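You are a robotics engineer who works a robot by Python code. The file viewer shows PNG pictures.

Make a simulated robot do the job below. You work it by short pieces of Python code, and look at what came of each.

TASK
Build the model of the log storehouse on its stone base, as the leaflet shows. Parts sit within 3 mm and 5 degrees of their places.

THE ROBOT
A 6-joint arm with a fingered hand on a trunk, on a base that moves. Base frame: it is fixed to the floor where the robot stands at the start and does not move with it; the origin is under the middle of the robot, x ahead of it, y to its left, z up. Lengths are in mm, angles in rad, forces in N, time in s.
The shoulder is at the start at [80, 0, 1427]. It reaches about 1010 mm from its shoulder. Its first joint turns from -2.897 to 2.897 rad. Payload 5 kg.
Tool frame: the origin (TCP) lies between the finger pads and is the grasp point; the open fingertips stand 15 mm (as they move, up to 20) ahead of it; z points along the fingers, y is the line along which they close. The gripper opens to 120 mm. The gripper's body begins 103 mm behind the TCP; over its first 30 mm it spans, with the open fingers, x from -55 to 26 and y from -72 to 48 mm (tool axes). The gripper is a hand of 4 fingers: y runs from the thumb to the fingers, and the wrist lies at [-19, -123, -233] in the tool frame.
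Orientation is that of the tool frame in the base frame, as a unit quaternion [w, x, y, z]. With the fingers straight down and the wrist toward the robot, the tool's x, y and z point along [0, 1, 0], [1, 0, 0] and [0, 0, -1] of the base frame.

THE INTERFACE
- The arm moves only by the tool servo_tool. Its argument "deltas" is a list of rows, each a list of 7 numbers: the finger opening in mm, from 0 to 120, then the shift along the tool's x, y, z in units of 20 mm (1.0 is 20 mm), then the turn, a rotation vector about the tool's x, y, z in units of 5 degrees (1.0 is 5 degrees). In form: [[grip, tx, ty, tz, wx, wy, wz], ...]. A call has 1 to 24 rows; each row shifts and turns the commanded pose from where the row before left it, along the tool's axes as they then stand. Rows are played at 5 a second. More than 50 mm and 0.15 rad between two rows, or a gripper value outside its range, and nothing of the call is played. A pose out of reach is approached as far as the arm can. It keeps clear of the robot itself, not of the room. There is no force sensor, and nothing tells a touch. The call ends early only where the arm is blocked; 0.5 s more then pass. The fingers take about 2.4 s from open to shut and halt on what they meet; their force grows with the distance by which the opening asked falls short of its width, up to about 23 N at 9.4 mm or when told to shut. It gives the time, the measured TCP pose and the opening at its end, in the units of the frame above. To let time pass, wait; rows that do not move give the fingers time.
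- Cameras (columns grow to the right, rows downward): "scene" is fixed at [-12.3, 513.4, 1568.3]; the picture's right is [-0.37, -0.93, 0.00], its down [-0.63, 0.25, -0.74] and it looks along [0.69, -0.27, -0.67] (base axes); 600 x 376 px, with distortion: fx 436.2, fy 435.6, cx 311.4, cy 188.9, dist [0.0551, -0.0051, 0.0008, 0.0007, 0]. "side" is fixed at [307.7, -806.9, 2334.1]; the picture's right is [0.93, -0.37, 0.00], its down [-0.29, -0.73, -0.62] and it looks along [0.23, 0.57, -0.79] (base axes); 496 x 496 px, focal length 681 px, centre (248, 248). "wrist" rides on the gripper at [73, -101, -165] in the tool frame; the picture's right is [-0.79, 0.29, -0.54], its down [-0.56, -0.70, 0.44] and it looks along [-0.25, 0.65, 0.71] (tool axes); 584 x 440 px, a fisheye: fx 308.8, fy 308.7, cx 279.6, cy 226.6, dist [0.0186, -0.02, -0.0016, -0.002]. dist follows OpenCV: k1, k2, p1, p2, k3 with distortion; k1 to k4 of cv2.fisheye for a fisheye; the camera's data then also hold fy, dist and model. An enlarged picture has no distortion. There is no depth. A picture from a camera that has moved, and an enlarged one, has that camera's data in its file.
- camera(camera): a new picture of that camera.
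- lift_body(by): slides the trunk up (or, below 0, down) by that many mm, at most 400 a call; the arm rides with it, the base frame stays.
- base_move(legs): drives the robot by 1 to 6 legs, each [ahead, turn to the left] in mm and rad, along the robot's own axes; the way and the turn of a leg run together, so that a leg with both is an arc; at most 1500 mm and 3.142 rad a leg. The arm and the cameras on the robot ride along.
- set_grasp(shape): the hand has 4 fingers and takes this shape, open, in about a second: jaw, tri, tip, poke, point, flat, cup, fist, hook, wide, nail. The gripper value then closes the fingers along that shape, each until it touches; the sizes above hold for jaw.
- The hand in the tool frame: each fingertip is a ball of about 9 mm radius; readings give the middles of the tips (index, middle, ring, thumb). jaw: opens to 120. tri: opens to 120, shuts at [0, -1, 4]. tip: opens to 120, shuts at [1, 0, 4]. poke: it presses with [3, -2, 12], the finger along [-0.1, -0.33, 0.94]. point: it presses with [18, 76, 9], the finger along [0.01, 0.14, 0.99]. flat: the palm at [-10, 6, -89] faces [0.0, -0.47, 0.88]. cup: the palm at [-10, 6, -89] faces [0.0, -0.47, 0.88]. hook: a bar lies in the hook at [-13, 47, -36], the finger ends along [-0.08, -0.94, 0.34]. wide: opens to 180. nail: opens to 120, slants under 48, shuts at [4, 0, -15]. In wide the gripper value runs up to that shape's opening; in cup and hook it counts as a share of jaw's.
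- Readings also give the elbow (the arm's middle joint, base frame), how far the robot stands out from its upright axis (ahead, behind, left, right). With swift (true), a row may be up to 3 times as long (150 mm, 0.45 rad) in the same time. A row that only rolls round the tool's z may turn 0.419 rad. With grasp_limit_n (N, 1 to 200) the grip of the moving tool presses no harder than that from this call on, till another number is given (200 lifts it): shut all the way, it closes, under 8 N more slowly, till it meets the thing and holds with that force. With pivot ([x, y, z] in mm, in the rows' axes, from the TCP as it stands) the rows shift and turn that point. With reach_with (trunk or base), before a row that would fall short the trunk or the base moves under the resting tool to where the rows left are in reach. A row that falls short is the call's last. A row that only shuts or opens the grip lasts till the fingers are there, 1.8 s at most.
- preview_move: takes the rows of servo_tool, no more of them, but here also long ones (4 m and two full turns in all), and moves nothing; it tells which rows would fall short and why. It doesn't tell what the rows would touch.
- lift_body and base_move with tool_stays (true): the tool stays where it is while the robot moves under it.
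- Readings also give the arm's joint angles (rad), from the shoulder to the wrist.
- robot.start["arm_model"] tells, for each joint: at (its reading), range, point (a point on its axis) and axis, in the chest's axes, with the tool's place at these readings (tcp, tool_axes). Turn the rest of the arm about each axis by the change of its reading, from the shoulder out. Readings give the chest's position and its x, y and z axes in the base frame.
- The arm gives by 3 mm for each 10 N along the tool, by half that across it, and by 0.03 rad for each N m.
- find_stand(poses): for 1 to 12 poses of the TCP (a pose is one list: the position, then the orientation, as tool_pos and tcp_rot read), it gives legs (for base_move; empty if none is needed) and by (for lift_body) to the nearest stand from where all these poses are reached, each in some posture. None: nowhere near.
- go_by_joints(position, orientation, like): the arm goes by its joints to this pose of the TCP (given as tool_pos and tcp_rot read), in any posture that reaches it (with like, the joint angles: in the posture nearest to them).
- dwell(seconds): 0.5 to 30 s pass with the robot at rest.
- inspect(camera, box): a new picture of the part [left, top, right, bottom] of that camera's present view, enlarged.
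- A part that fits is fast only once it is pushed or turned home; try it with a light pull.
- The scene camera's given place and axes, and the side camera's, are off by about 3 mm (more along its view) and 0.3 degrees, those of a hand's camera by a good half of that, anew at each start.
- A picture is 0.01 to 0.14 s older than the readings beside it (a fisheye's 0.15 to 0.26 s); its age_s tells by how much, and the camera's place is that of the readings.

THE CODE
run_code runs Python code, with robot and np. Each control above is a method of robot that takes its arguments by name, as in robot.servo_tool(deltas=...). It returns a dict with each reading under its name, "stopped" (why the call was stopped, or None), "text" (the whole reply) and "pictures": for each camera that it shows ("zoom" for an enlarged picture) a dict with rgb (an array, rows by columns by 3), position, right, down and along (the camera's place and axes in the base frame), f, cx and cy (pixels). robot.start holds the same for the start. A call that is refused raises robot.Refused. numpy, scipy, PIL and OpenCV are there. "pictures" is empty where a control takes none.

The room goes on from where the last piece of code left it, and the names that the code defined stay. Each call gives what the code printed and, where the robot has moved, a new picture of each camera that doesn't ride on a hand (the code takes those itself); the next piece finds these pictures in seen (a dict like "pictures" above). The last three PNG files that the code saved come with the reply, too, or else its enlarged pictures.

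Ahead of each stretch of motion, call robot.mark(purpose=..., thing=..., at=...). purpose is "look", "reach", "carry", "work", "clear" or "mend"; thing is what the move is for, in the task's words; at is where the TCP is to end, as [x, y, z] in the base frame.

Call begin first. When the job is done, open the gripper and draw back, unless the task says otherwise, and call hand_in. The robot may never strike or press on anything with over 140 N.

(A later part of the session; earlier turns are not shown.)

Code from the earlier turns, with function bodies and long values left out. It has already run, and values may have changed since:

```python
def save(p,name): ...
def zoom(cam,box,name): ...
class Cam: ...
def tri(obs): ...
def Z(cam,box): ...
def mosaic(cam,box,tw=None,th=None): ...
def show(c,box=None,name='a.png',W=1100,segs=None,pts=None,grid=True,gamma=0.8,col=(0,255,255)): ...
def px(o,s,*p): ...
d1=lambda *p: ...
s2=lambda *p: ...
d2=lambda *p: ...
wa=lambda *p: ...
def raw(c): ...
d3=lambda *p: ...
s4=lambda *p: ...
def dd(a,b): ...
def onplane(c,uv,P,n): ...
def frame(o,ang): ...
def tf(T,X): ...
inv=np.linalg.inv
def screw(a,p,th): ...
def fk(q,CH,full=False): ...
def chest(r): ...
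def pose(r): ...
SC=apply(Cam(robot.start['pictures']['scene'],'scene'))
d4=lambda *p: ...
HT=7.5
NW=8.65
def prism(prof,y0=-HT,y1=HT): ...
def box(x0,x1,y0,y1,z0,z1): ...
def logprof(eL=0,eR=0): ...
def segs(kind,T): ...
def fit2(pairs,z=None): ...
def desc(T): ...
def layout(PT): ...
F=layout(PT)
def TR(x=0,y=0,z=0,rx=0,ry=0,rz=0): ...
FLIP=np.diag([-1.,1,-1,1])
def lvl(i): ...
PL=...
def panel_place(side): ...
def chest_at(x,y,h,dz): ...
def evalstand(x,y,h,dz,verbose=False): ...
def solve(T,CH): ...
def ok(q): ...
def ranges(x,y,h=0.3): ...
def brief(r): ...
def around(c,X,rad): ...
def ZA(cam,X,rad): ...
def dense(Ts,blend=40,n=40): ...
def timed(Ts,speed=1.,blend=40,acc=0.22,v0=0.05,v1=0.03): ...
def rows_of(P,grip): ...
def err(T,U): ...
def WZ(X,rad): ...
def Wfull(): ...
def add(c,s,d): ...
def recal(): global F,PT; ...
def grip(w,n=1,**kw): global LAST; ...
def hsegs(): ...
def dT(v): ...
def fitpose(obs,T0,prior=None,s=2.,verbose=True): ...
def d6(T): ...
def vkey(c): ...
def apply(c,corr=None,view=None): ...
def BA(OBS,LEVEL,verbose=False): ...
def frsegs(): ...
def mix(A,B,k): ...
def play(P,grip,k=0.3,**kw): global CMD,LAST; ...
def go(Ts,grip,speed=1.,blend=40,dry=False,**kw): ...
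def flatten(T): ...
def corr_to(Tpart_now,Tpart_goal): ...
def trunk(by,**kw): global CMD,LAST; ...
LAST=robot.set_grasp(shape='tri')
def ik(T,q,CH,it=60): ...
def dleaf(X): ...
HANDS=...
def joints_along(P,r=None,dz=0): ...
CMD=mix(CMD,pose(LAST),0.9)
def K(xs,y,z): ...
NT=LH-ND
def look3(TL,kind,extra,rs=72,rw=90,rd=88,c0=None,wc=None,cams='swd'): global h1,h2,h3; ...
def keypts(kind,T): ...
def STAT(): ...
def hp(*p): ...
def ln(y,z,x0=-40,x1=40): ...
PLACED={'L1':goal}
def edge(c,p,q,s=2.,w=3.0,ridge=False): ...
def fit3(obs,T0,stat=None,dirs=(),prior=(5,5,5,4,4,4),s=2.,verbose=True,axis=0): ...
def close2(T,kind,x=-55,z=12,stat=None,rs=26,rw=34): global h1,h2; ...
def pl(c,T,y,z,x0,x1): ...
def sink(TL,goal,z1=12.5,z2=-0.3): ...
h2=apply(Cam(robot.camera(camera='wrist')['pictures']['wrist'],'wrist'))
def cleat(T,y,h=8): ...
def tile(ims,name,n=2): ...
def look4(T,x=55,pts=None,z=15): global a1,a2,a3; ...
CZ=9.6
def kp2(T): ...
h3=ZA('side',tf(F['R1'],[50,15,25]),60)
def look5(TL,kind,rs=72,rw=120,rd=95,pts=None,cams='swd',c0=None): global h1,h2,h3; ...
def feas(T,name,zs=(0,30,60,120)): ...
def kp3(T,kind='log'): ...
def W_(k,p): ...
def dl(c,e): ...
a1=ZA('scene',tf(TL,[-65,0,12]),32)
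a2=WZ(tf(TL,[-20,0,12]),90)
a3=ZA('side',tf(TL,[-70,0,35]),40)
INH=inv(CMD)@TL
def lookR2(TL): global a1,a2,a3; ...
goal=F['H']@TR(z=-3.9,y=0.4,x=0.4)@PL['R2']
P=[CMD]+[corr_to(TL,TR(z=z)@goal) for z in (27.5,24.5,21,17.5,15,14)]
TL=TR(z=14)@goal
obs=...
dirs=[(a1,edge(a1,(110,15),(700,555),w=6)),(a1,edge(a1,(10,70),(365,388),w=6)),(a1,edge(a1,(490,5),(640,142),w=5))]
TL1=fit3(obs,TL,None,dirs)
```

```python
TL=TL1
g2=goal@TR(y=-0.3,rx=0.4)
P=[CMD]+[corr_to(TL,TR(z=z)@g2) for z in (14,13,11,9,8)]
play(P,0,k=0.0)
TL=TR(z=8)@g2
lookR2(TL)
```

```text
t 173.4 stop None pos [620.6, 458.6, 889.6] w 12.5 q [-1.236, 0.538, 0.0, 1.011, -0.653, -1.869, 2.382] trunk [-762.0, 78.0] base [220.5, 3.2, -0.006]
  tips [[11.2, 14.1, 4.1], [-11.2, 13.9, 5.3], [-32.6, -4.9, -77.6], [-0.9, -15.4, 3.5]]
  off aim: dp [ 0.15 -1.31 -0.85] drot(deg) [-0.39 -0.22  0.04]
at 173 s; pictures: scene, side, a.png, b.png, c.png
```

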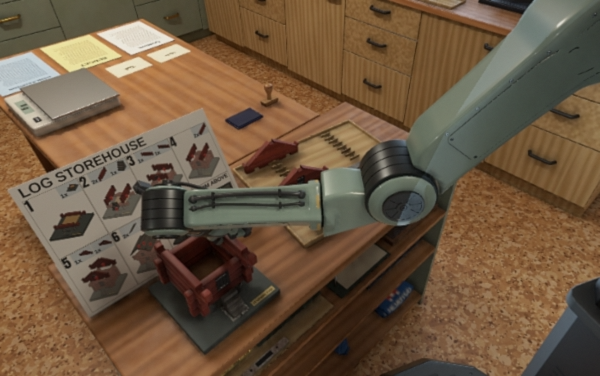

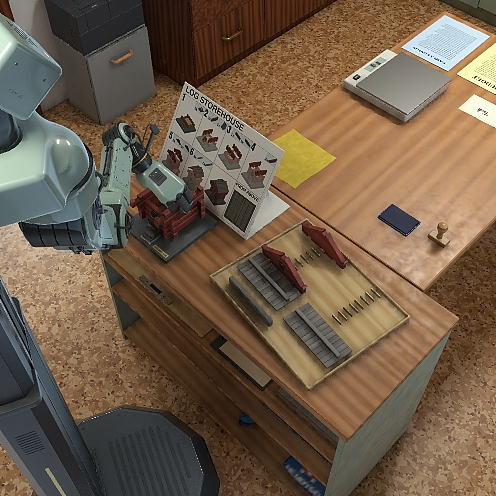

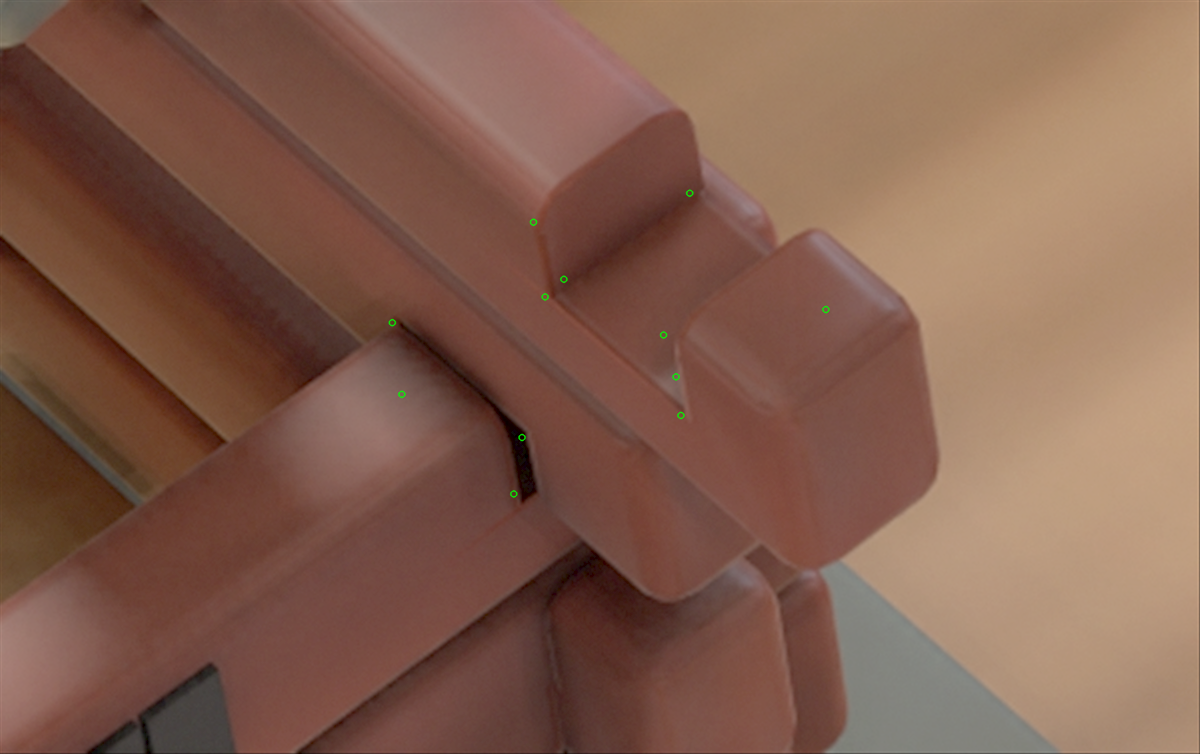

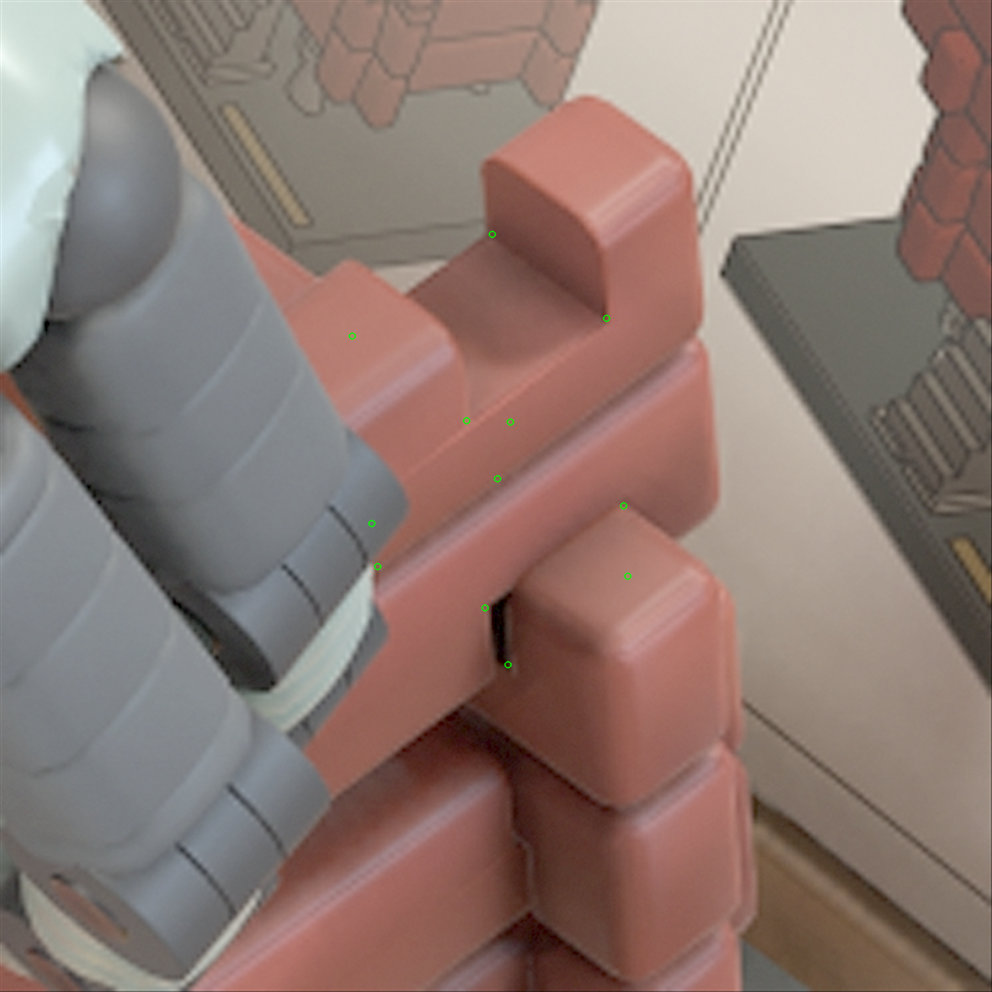

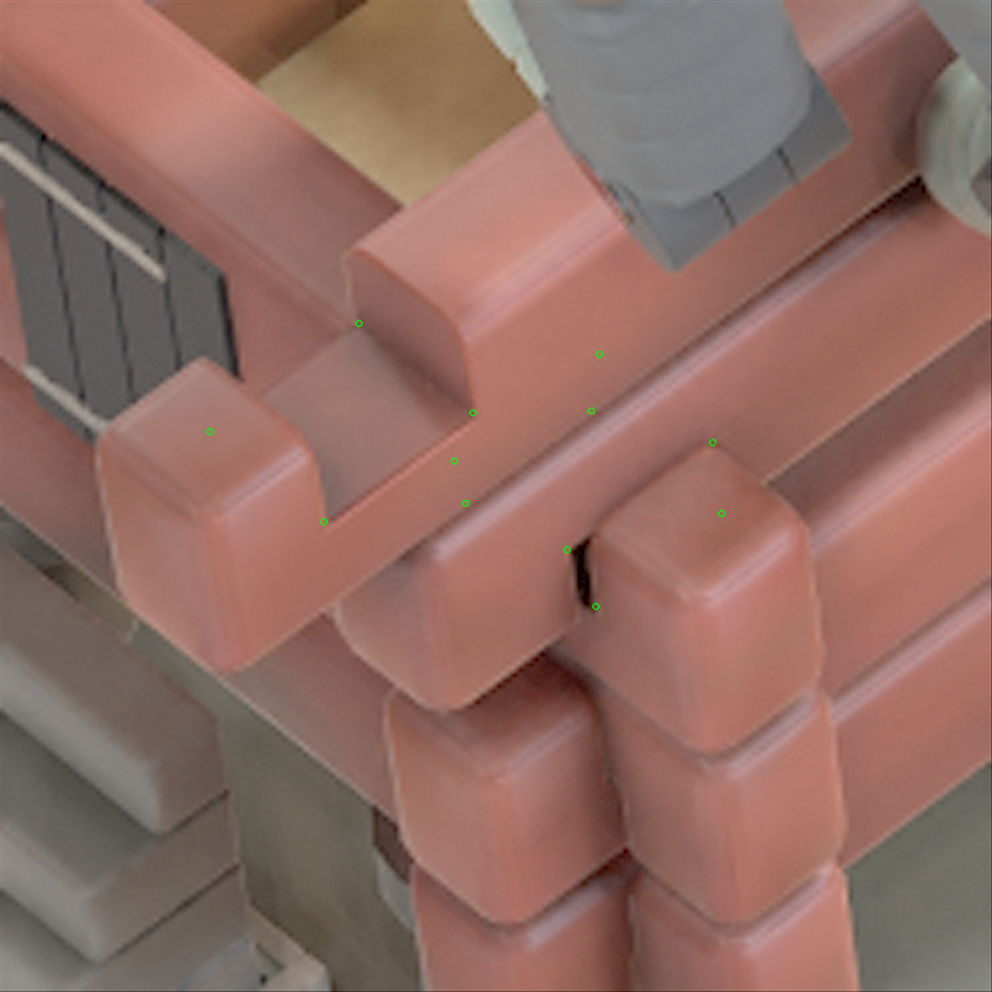

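```python
P=[CMD]+[TR(z=z)@CMD for z in (-2,-5,-7.5,-8.7)]
play(P,0,k=0.0)
TL=g2
lookR2(TL)
```

```text
t 174.5 stop None pos [621.5, 460.7, 880.3] w 12.5 q [-1.234, 0.545, 0.0, 0.97, -0.648, -1.84, 2.402] trunk [-762.0, 78.0] base [220.5, 3.2, -0.006]
  tips [[11.2, 14.1, 4.1], [-11.2, 13.9, 5.3], [-32.6, -4.9, -77.6], [-0.9, -15.4, 3.5]]
  off aim: dp [ 1.05  0.79 -1.45] drot(deg) [-0.39 -0.22  0.04]
at 175 s; pictures: scene, side, a.png, b.png, c.png
```

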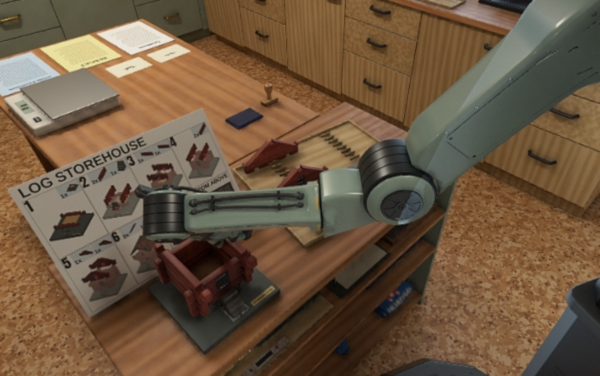

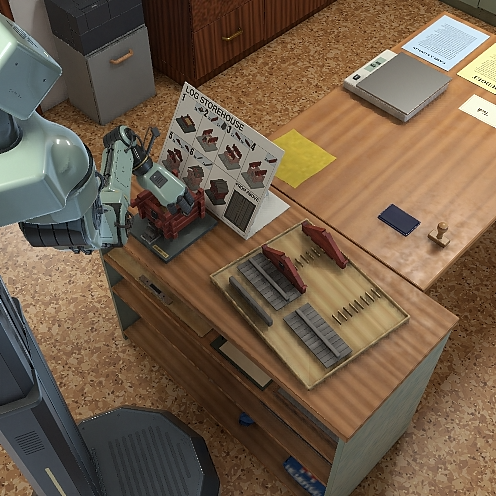

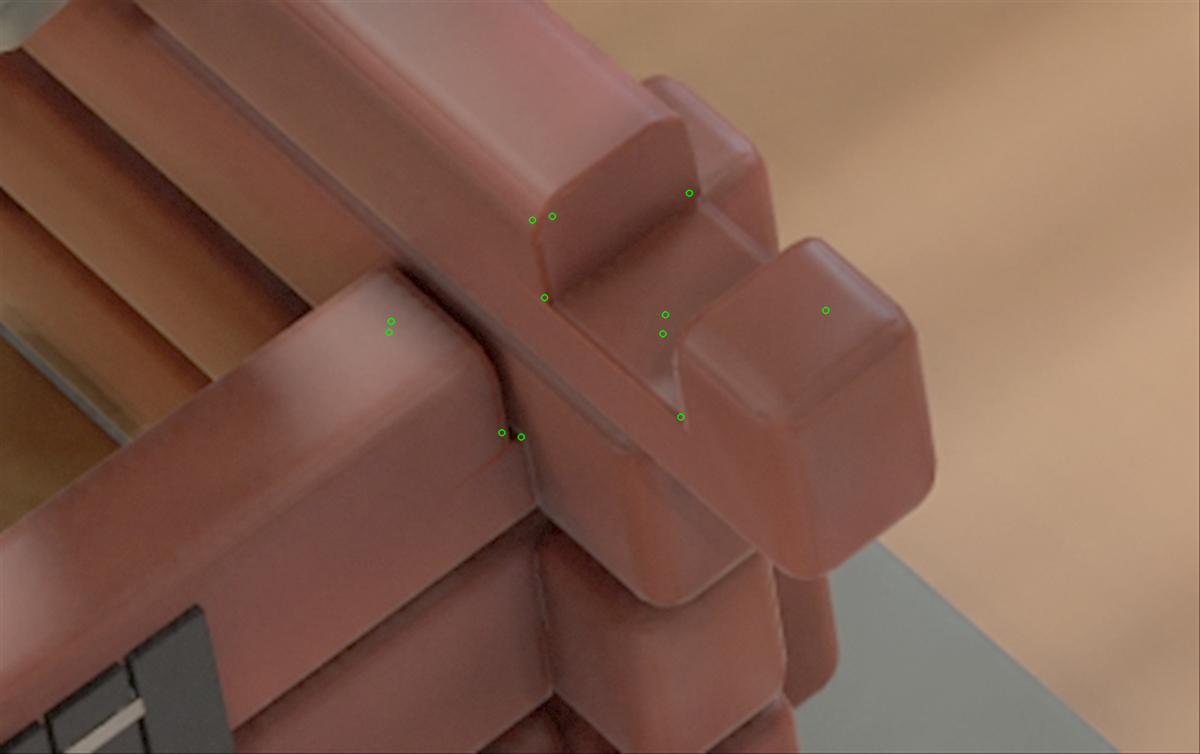

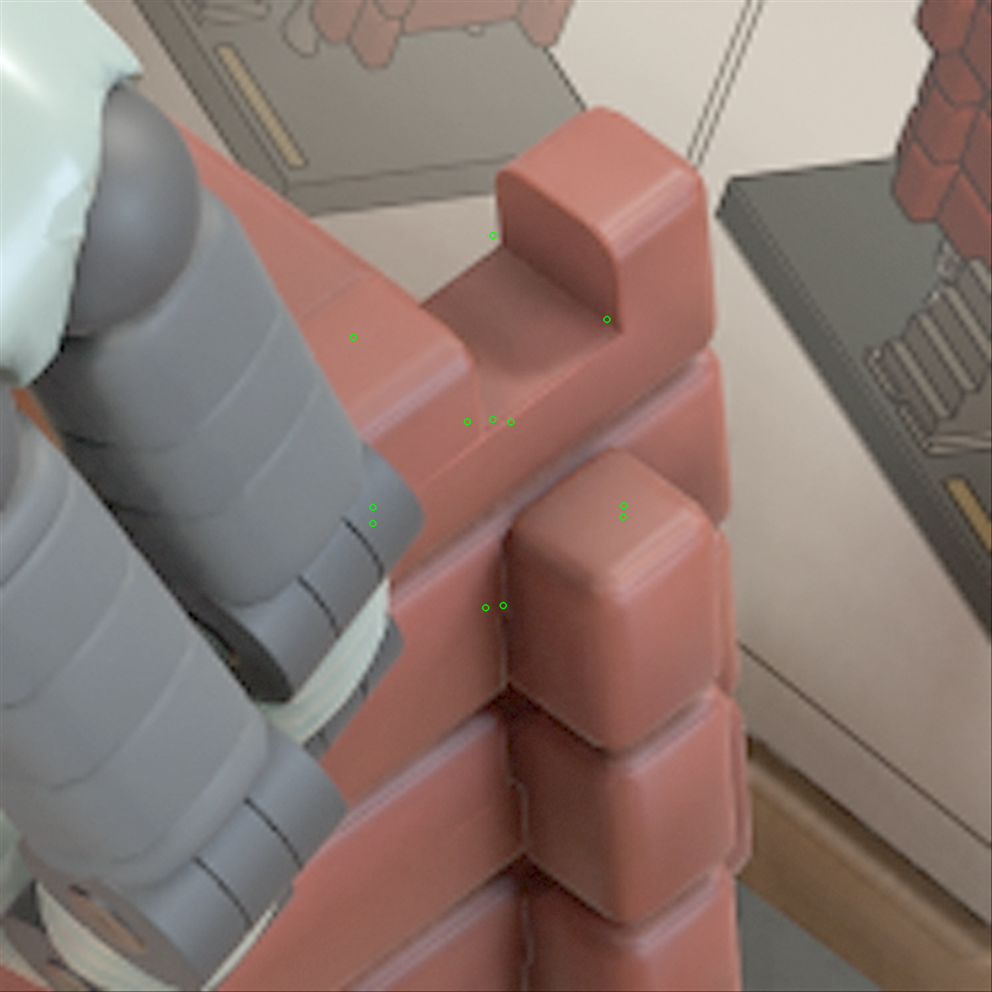

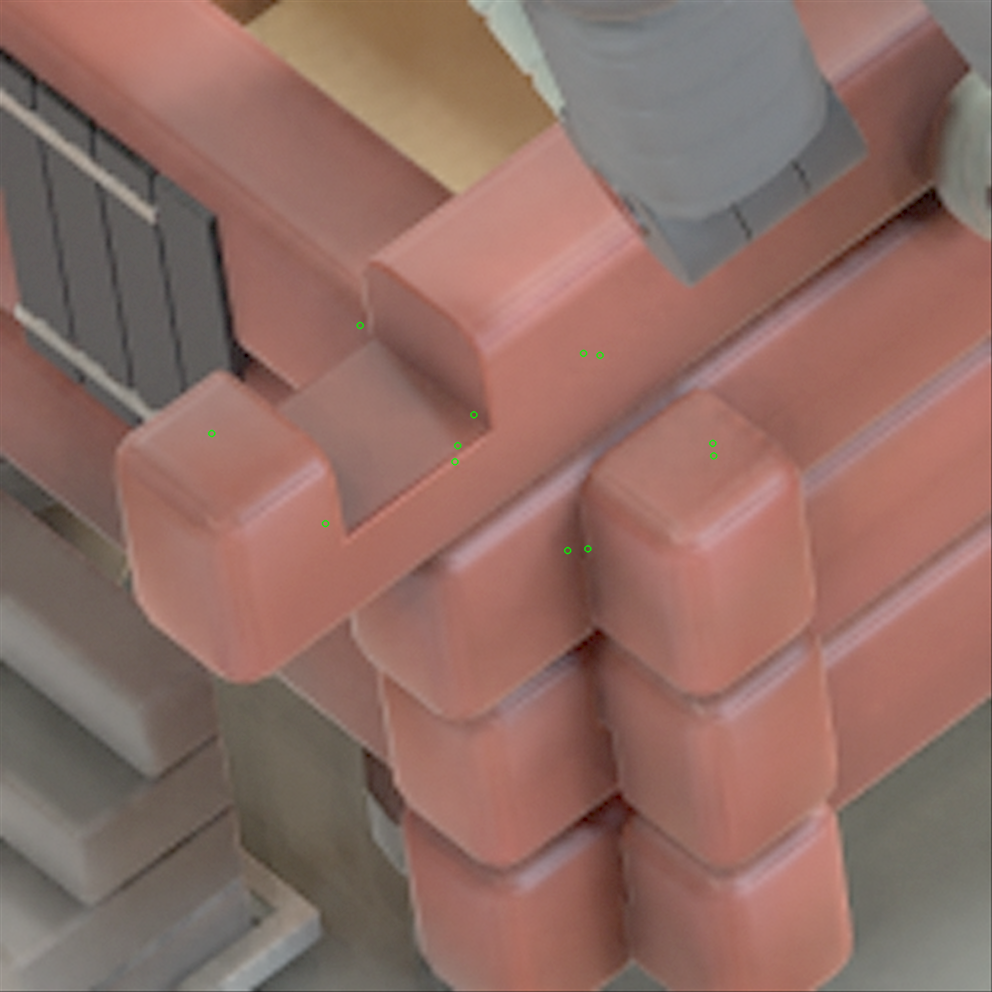

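```python
PLACED['R2']=goal.copy(); HELD=None
robot.mark(purpose='clear',thing='right long log',at=[float(v) for v in (TR(z=45)@CMD)[:3,3]])
grip(25)
Tg=F['GP']@TR(z=61,y=0.0,x=0)@TR(rx=4)@FLIP
print(solve(Tg,chest(LAST)))
robot.mark(purpose='reach',thing='plain gable',at=[float(v) for v in Tg[:3,3]])
W=[TR(z=44)@CMD,TR(z=85)@Tg,TR(z=40)@Tg]
P=go(W,0,speed=1.0,blend=18,dry=True)
for T in P: print(T[:3,3].round(0),end=' ')
play(P,lambda i,n:25,k=0.1)
def kpg(T): return tf(T,[[s*x,y,z] for s in(-1,1) for x,z in((7.7,76.3),(94.7,30.6),(55-NW,CZ),(55+NW,CZ)) for y in(-HT,HT)])
pts=np.r_[kp3(PLACED['R2'],'longR')[:8],kp3(PLACED['L2'],'longL')[:8]]
b=around(apply(SC),hp(0,-12,70),112); s1=apply(mosaic('scene',[b[0]-8,b[1]+5,b[2]+8,b[3]-5]))
s3=ZA('side',hp(0,-12,70),118)
show(s1,None,'a.png',2*max(s1.rgb.shape[:2]),grid=False,pts=pts,gamma=0.6); show(s3,None,'b.png',992,grid=False,pts=pts,gamma=0.6)
h1=ZA('scene',tf(F['GP'],[0,0,50]),85); show(h1,None,'c.png',1200,grid=False,pts=kpg(F['GP']),gamma=0.6)
```

```text
t 176.0 stop None pos [621.5, 460.5, 880.4] w 24.1 q [-1.234, 0.543, 0.0, 0.97, -0.648, -1.84, 2.402] trunk [-762.0, 78.0] base [220.5, 3.2, -0.006]
  tips [[11.4, 20.8, 4.1], [-10.4, 22.1, 5.0], [-32.9, -8.4, -65.8], [-0.3, -23.1, 3.9]]
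[-0.35  0.66  0.    0.58 -0.11 -0.54  0.17]
rows 18 unreached 0 elbow 0.83..1.39 pitch -1.92..-0.72 roll 0.12..2.40 leaflet 48
[620. 460. 882.] [620. 460. 889.] [620. 460. 906.] [632. 453. 925.] [659. 437. 923.] [692. 418. 921.] [725. 399. 919.] [759. 380. 917.] [792. 360. 915.] [825. 341. 913.] [859. 322. 911.] [892. 302. 909.] [921. 285. 907.] [946. 271. 906.] [966. 259. 904.] [978. 252. 889.] [978. 252. 873.] [978. 252. 863.] [978. 252. 859.] t 180.1 stop None pos [977.1, 250.8, 858.2] w 24.1 q [-0.358, 0.559, 0.0, 0.901, -0.099, -0.747, 0.143] trunk [-762.0, 78.0] base [220.5, 3.2, -0.006]
  tips [[11.4, 20.8, 4.1], [-10.4, 22.1, 5.0], [-32.6, -9.2, -66.3], [-0.3, -23.1, 3.9]]
  off aim: dp [-0.95 -1.54 -0.33] drot(deg) [-0.33 -0.13 -0.13]
at 180 s; pictures: scene, side, a.png, b.png, c.png
```

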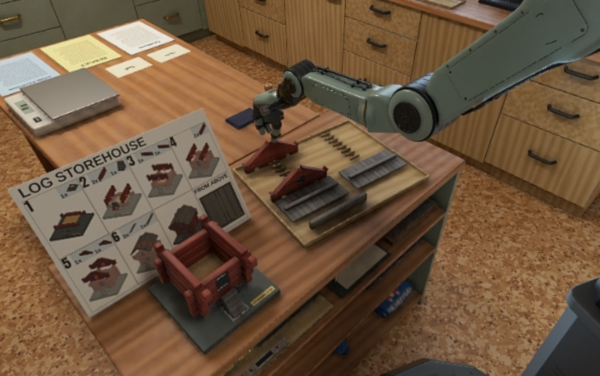

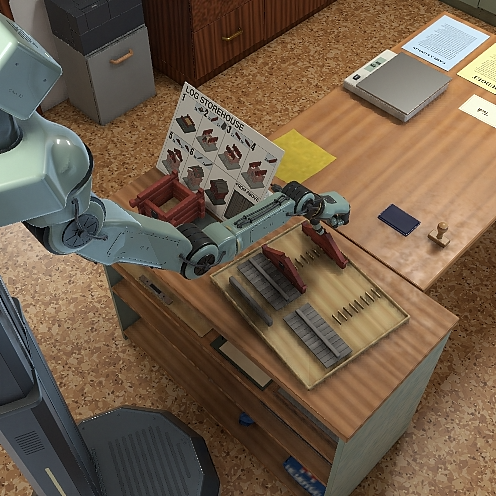

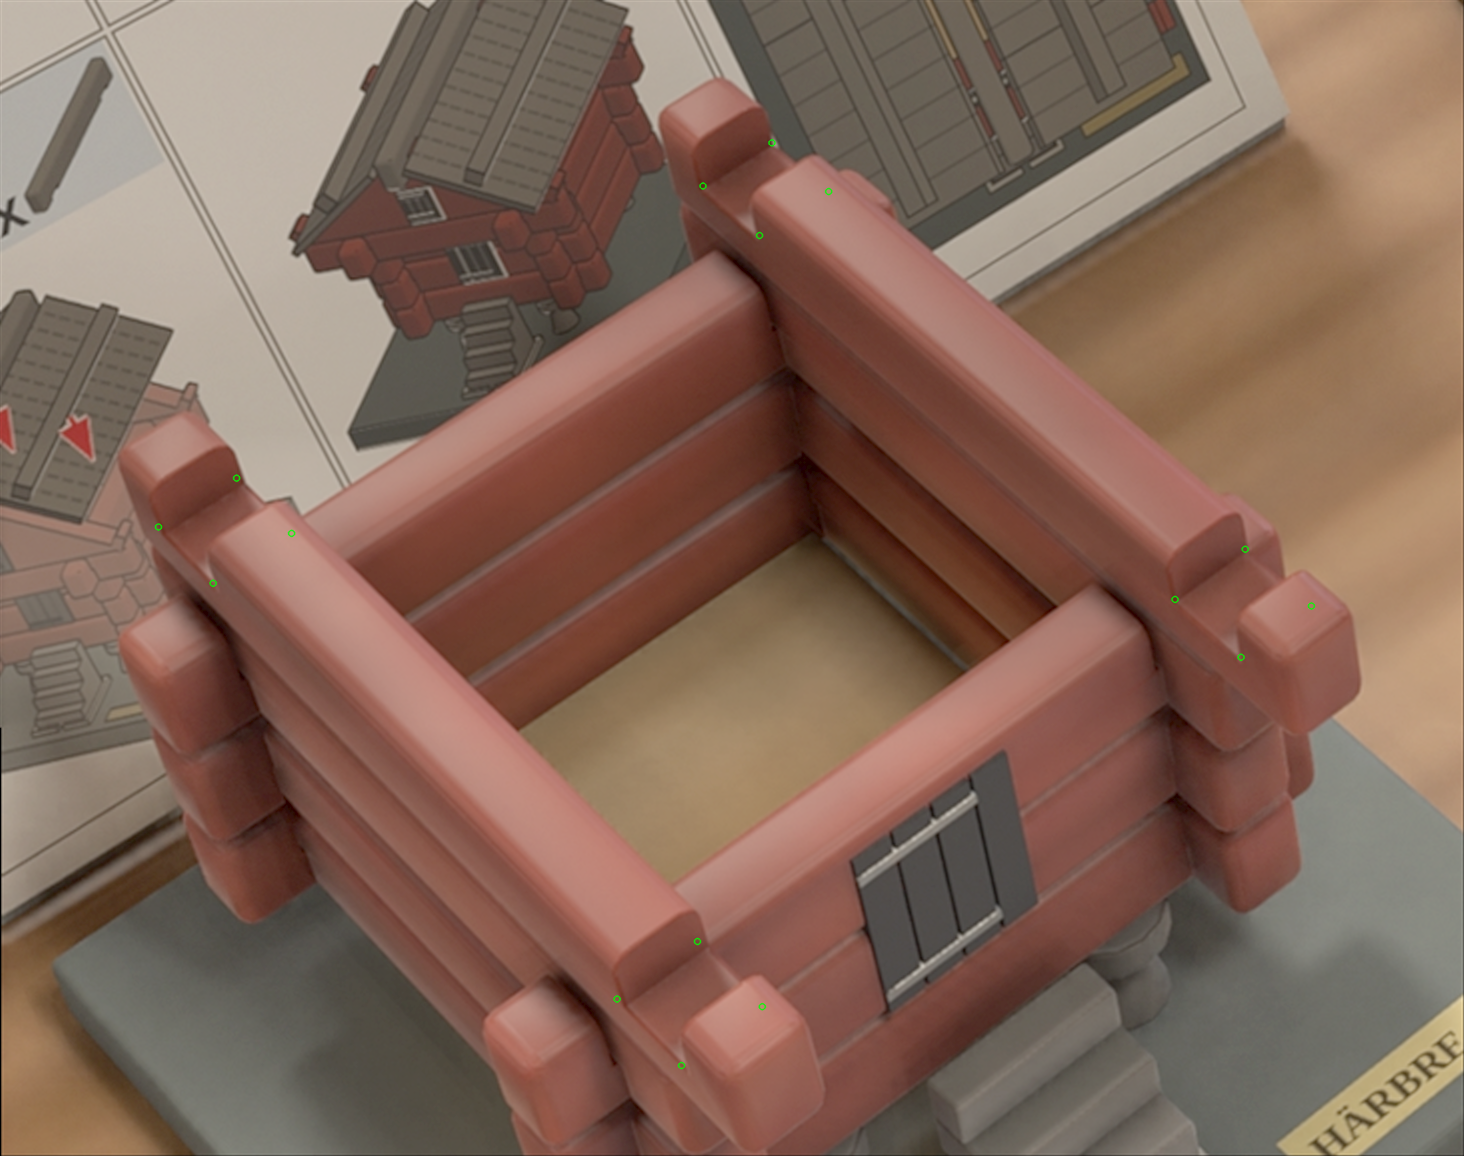

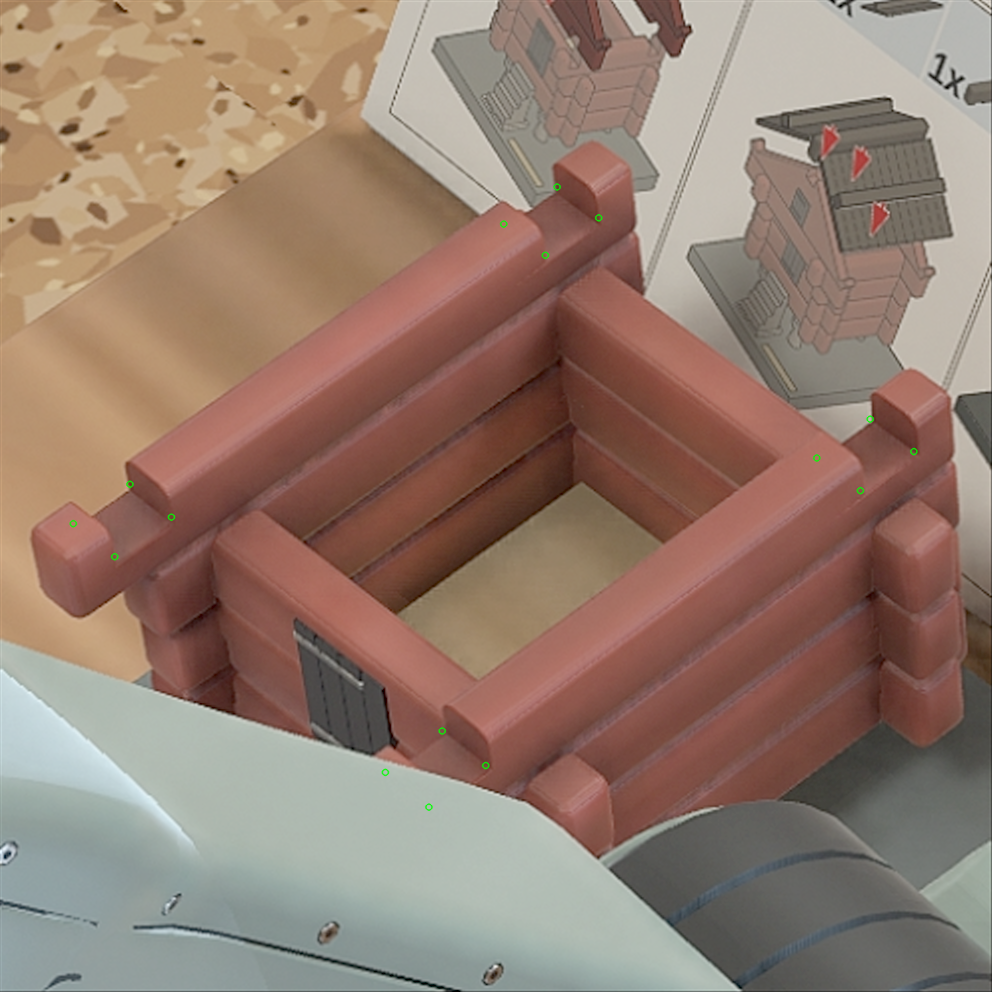

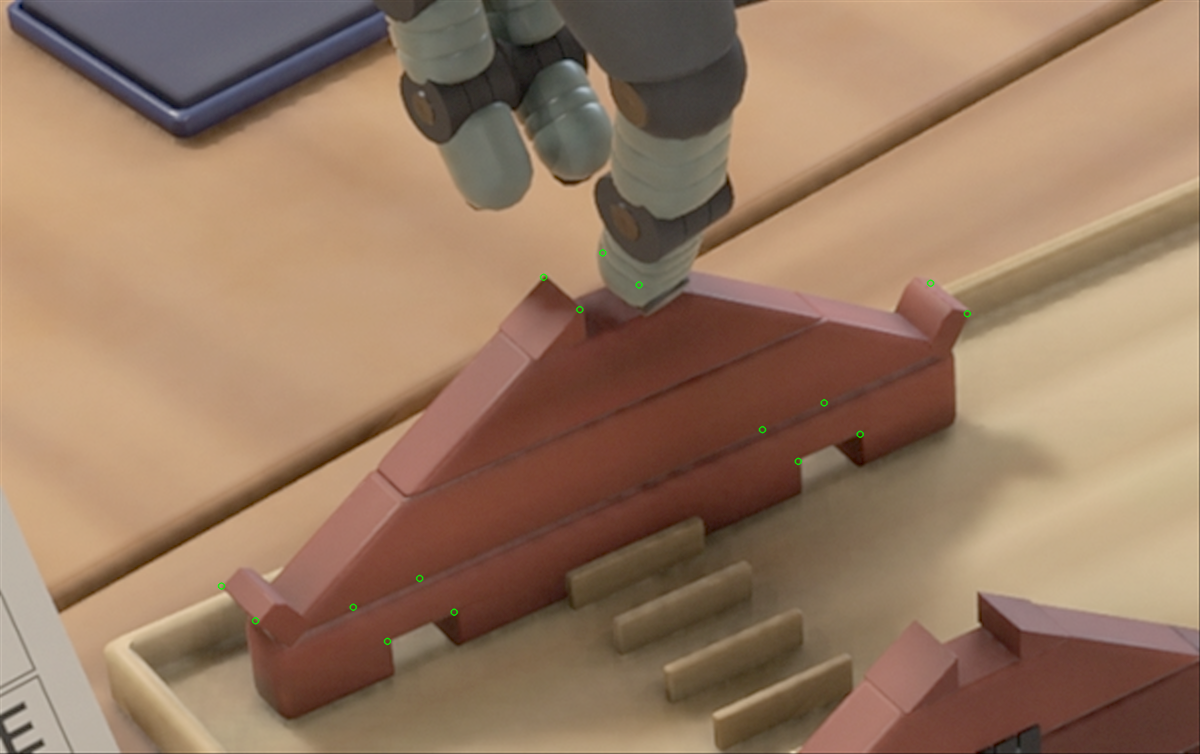

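```python
TA=fit3([(s1,[([55+NW,HT,NT],(163,531)),([55+NW,-HT,NT],(241,482)),([55-NW,HT,NT],(217,587)),([-80+NW,HT,NT],(627,1001)),([-80+NW,-HT,NT],(706,944)),([-80-NW,HT,NT],(689,1070))]),
 (s3,[([55+NW,HT,NT],(560,192)),([55+NW,-HT,NT],(601,224)),([55-NW,-HT,NT],(547,263)),([-80+NW,HT,NT],(131,488)),([-80+NW,-HT,NT],(173,522)),([-80-NW,-HT,NT],(116,562))])],PLACED['L2'],prior=(5,5,5,.5,1,1))
TB=fit3([(s1,[([-55-NW,-HT,NT],(706,190)),([-55-NW,HT,NT],(774,146)),([-55+NW,-HT,NT],(761,238)),([80-NW,-HT,NT],(1177,603)),([80-NW,HT,NT],(1249,552)),([80+NW,-HT,NT],(1244,661))]),
 (s3,[([-55-NW,-HT,NT],(874,422)),([-55-NW,HT,NT],(918,455)),([-55+NW,HT,NT],(864,494)),([80-NW,-HT,NT],(446,735)),([80-NW,HT,NT],(491,770))])],PLACED['R2'],prior=(5,5,5,.5,1,1))
Hi=inv(F['H'])
print('L2 rear',tf(Hi@TA,[55,0,NT]),'front',tf(Hi@TA,[-80,0,NT])); print('R2 rear',tf(Hi@TB,[-55,0,NT]),'front',tf(Hi@TB,[80,0,NT]))
PLACED['L2']=TA; PLACED['R2']=TB
go([Tg],25,speed=0.25,k=0.1)
print(d6(inv(F['GP'])@pose(LAST)))
grip(0,grasp_limit_n=8)
look5(F['GP'],'gable',rs=85,rd=115,pts=kpg(F['GP']),cams='sd',c0=tf(F['GP'],[0,0,35]))
```

```text
res [0.21 0.21 0.33 0.6  0.39 0.45 0.45 0.24 0.48 0.45 0.15 0.15] 
 sd [0.17 0.3  0.19 0.46 0.12 0.09] view [0. 0. 0. 0. 0. 0.]
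res [0.36 0.18 0.06 0.15 0.33 0.24 0.3  0.24 0.18 0.3  0.27] 
 sd [0.17 0.3  0.19 0.46 0.12 0.09] view [0. 0. 0. 0. 0. 0.]
L2 rear [-54.34  55.09  71.95] front [-54.19 -79.91  72.2 ]
R2 rear [55.95 55.98 71.89] front [ 56.12 -79.02  71.55]
rows 5 unreached 0 elbow 0.58..0.83 pitch -0.72..-0.54 roll 0.14..0.17 leaflet 100
t 181.5 stop None pos [978.8, 249.8, 818.6] w 24.1 q [-0.356, 0.613, 0.0, 0.684, -0.122, -0.585, 0.171] trunk [-762.0, 78.0] base [220.5, 3.2, -0.006]
  tips [[11.4, 20.8, 4.1], [-10.4, 22.1, 5.0], [-32.6, -9.2, -66.3], [-0.3, -23.1, 3.9]]
  off aim: dp [ 0.75 -2.54  0.07] drot(deg) [-0.33 -0.13 -0.13]
xyz [ 2.65  0.09 61.07] rxyz [175.96   0.35 179.87]
t 182.6 stop None pos [978.8, 250.0, 818.2] w 10.3 q [-0.356, 0.613, 0.0, 0.682, -0.124, -0.585, 0.173] trunk [-762.0, 78.0] base [220.5, 3.2, -0.006]
  tips [[11.0, 15.3, 4.8], [-10.6, 13.8, 5.0], [-33.4, -7.6, -67.6], [-0.1, -16.5, 4.0]]
at 183 s; pictures: scene, side, a.png, c.png
```

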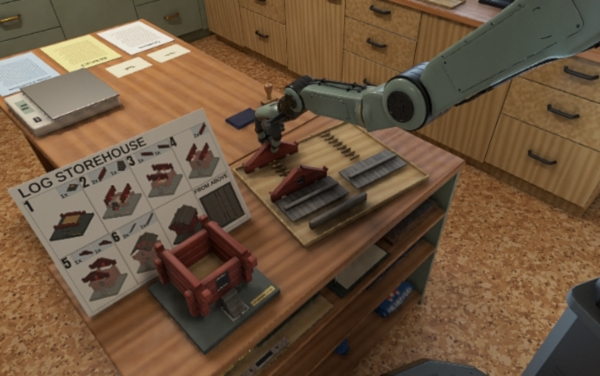

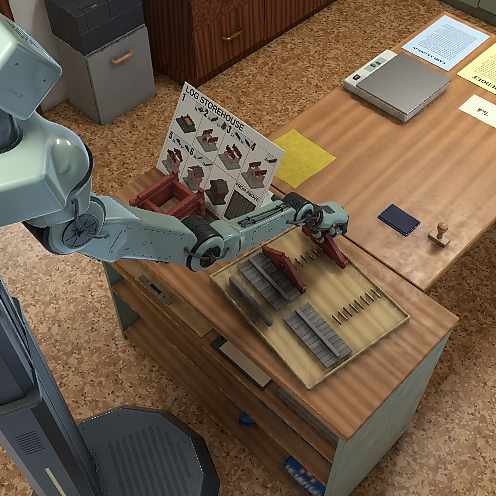

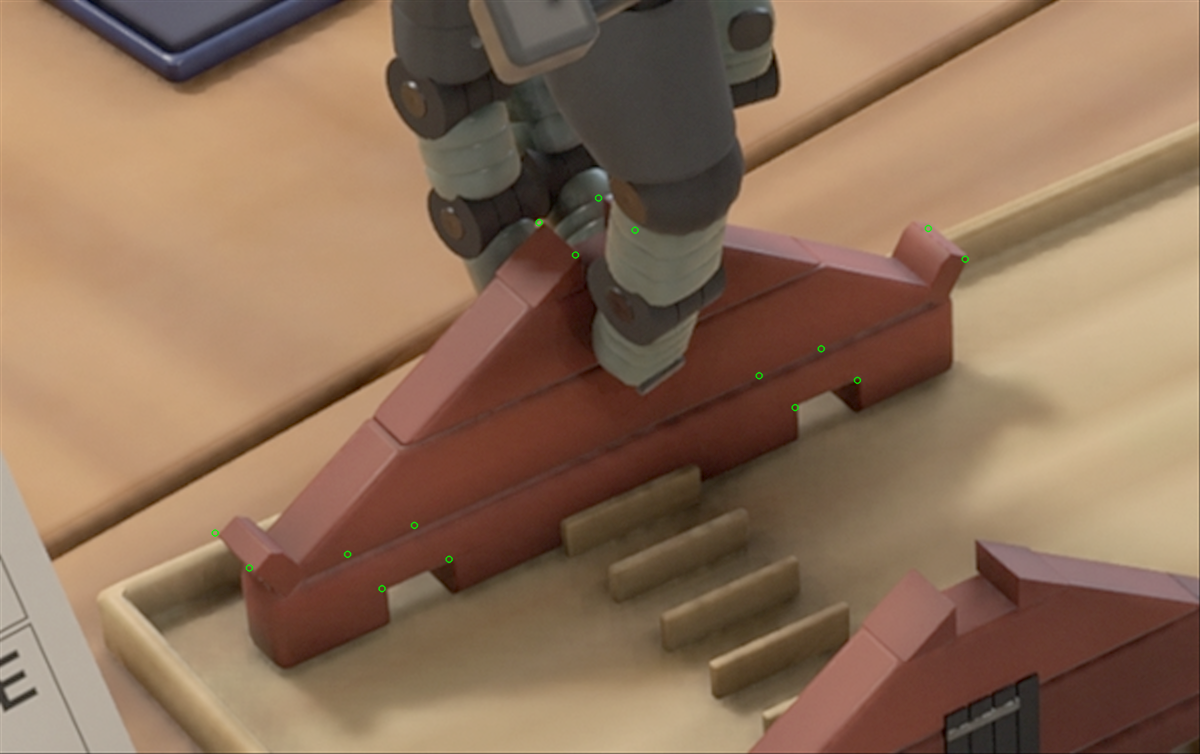

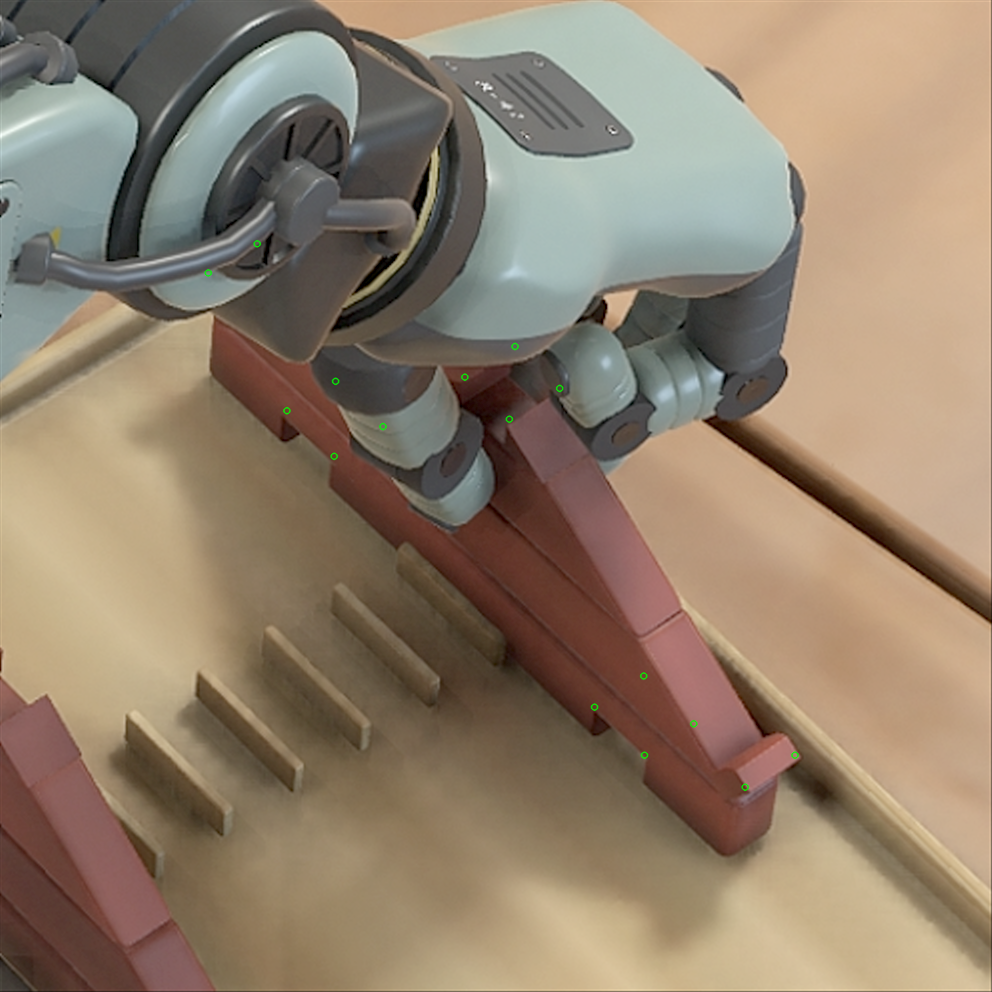

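```python
TL=fit3([(h1,[([-55-NW,-HT,CZ],(387,589)),([-55+NW,-HT,CZ],(454,560)),([55-NW,-HT,CZ],(797,407)),([55+NW,-HT,CZ],(859,379)),([-94.7,HT,30.6],(220,534)),([94.7,-HT,30.6],(965,260)),([-7.7,HT,76.3],(543,223))]),
 (h3,[([-55-NW,-HT,CZ],(283,414)),([-55+NW,-HT,CZ],(331,460)),([55-NW,-HT,CZ],(595,708)),([55+NW,-HT,CZ],(646,756)),([94.7,HT,30.6],(799,756))])],F['GP'])
print(d6(inv(F['GP'])@TL))
INH=inv(CMD)@TL; HELD=('gable',INH); print(d6(INH))
goal=F['H']@TR(x=0.7,y=55.5,z=62.7,rz=0.4); Tp=goal@inv(INH); print(d6(Tp))
A=TR(z=150)@CMD; B=TR(z=58)@Tp
M=mix(A,B,0.55); M[:3,3]+=[-35,-45,12]
W=[A,M,B,TR(z=31)@Tp]
P=go(W,0,speed=0.9,blend=50,dry=True)
for T in P: print(tf(T@INH,[0,0,-2.7]).round(0),int(dleaf(segs('gable',T@INH).reshape(-1,3)).min()),int((dleaf(tf(T,HANDS[:,:3]))-HANDS[:,3]).min()),end=' | ')
```

```text
res [0.12 0.09 0.09 0.24 0.18 0.42 0.15 0.06 0.21 0.24 0.18 0.24] 
 sd [0.12 0.2  0.18 0.44 0.14 0.14] view [0. 0. 0. 0. 0. 0.]
xyz [ 0.38 -0.63 -0.03] rxyz [-0.02  0.33  0.81]
xyz [-0.08 -4.9  60.84] rxyz [175.97  -0.43 179.21]
xyz [654.27 536.25 929.5 ] rxyz [175.97   0.37 113.33]
rows 19 unreached 0 elbow 0.58..1.76 pitch -1.38..-0.54 roll 0.11..0.67 leaflet 20
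[978. 252. 755.] 141 99 | [978. 252. 763.] 137 102 | [978. 252. 782.] 131 108 | [978. 252. 810.] 121 117 | [978. 252. 849.] 109 132 | [970. 256. 889.] 91 151 | [938. 272. 909.] 57 135 | [901. 292. 913.] 28 103 | [864. 311. 917.] 20 78 | [828. 330. 921.] 46 69 | [791. 350. 924.] 72 78 | [759. 377. 926.] 91 94 | [734. 410. 926.] 101 104 | [712. 445. 926.] 108 110 | [693. 475. 925.] 113 115 | [677. 500. 924.] 117 120 | [665. 519. 920.] 118 121 | [657. 531. 911.] 115 119 | [654. 535. 902.] 111 115 | [654. 536. 897.] 109 113 |
at 183 s; pictures: none, as the robot has not moved
```

```python
M=mix(A,B,0.45); M[:3,3]+=[-35,-85,12]
W=[A,M,B,TR(z=31)@Tp]
P=go(W,0,speed=0.9,blend=55,dry=True)
dm=min(dleaf(segs('gable',T@INH).reshape(-1,3)).min() for T in P)
for T in P: print(tf(T@INH,[0,0,-2.7]).round(0),end=' ')
print(dm)
if dm>45:
    robot.mark(purpose='carry',thing='plain gable',at=[float(v) for v in Tp[:3,3]])
    play(P,0,k=0.1)
    TL=CMD@INH
    look5(TL,'gable',rs=85,rd=115,pts=kpg(TL),c0=tf(TL,[0,0,20]))
```

```text
rows 20 unreached 0 elbow 0.58..1.81 pitch -1.38..-0.54 roll 0.11..0.67 leaflet 42
[978. 252. 755.] [978. 252. 763.] [978. 252. 780.] [978. 252. 807.] [978. 252. 844.] [971. 253. 883.] [941. 261. 907.] [902. 270. 913.] [863. 279. 918.] [824. 291. 922.] [791. 313. 924.] [767. 345. 925.] [746. 380. 925.] [726. 415. 925.] [706. 448. 924.] [688. 477. 924.] [674. 501. 923.] [663. 520. 919.] [656. 531. 911.] [654. 535. 901.] [654. 536. 897.] 41.89578904659841
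at 183 s; pictures: none, as the robot has not moved
```

```python
robot.mark(purpose='carry',thing='plain gable',at=[float(v) for v in Tp[:3,3]])
play(P,0,k=0.1)
TL=CMD@INH
look5(TL,'gable',rs=85,rd=115,pts=kpg(TL),c0=tf(TL,[0,0,20]))
```

```text
t 187.0 stop None pos [655.3, 536.5, 962.2] w 8.3 q [-1.112, 0.38, 0.0, 1.499, -0.459, -1.326, 0.684] trunk [-762.0, 78.0] base [220.5, 3.2, -0.006]
  tips [[10.7, 14.1, 5.1], [-10.4, 13.4, 4.5], [-32.8, -5.2, -77.9], [0.3, -17.3, 4.1]]
  off aim: dp [1.03 0.25 1.7 ] drot(deg) [-0.46  0.04 -0.26]
at 187 s; pictures: scene, side, a.png, b.png, c.png
```

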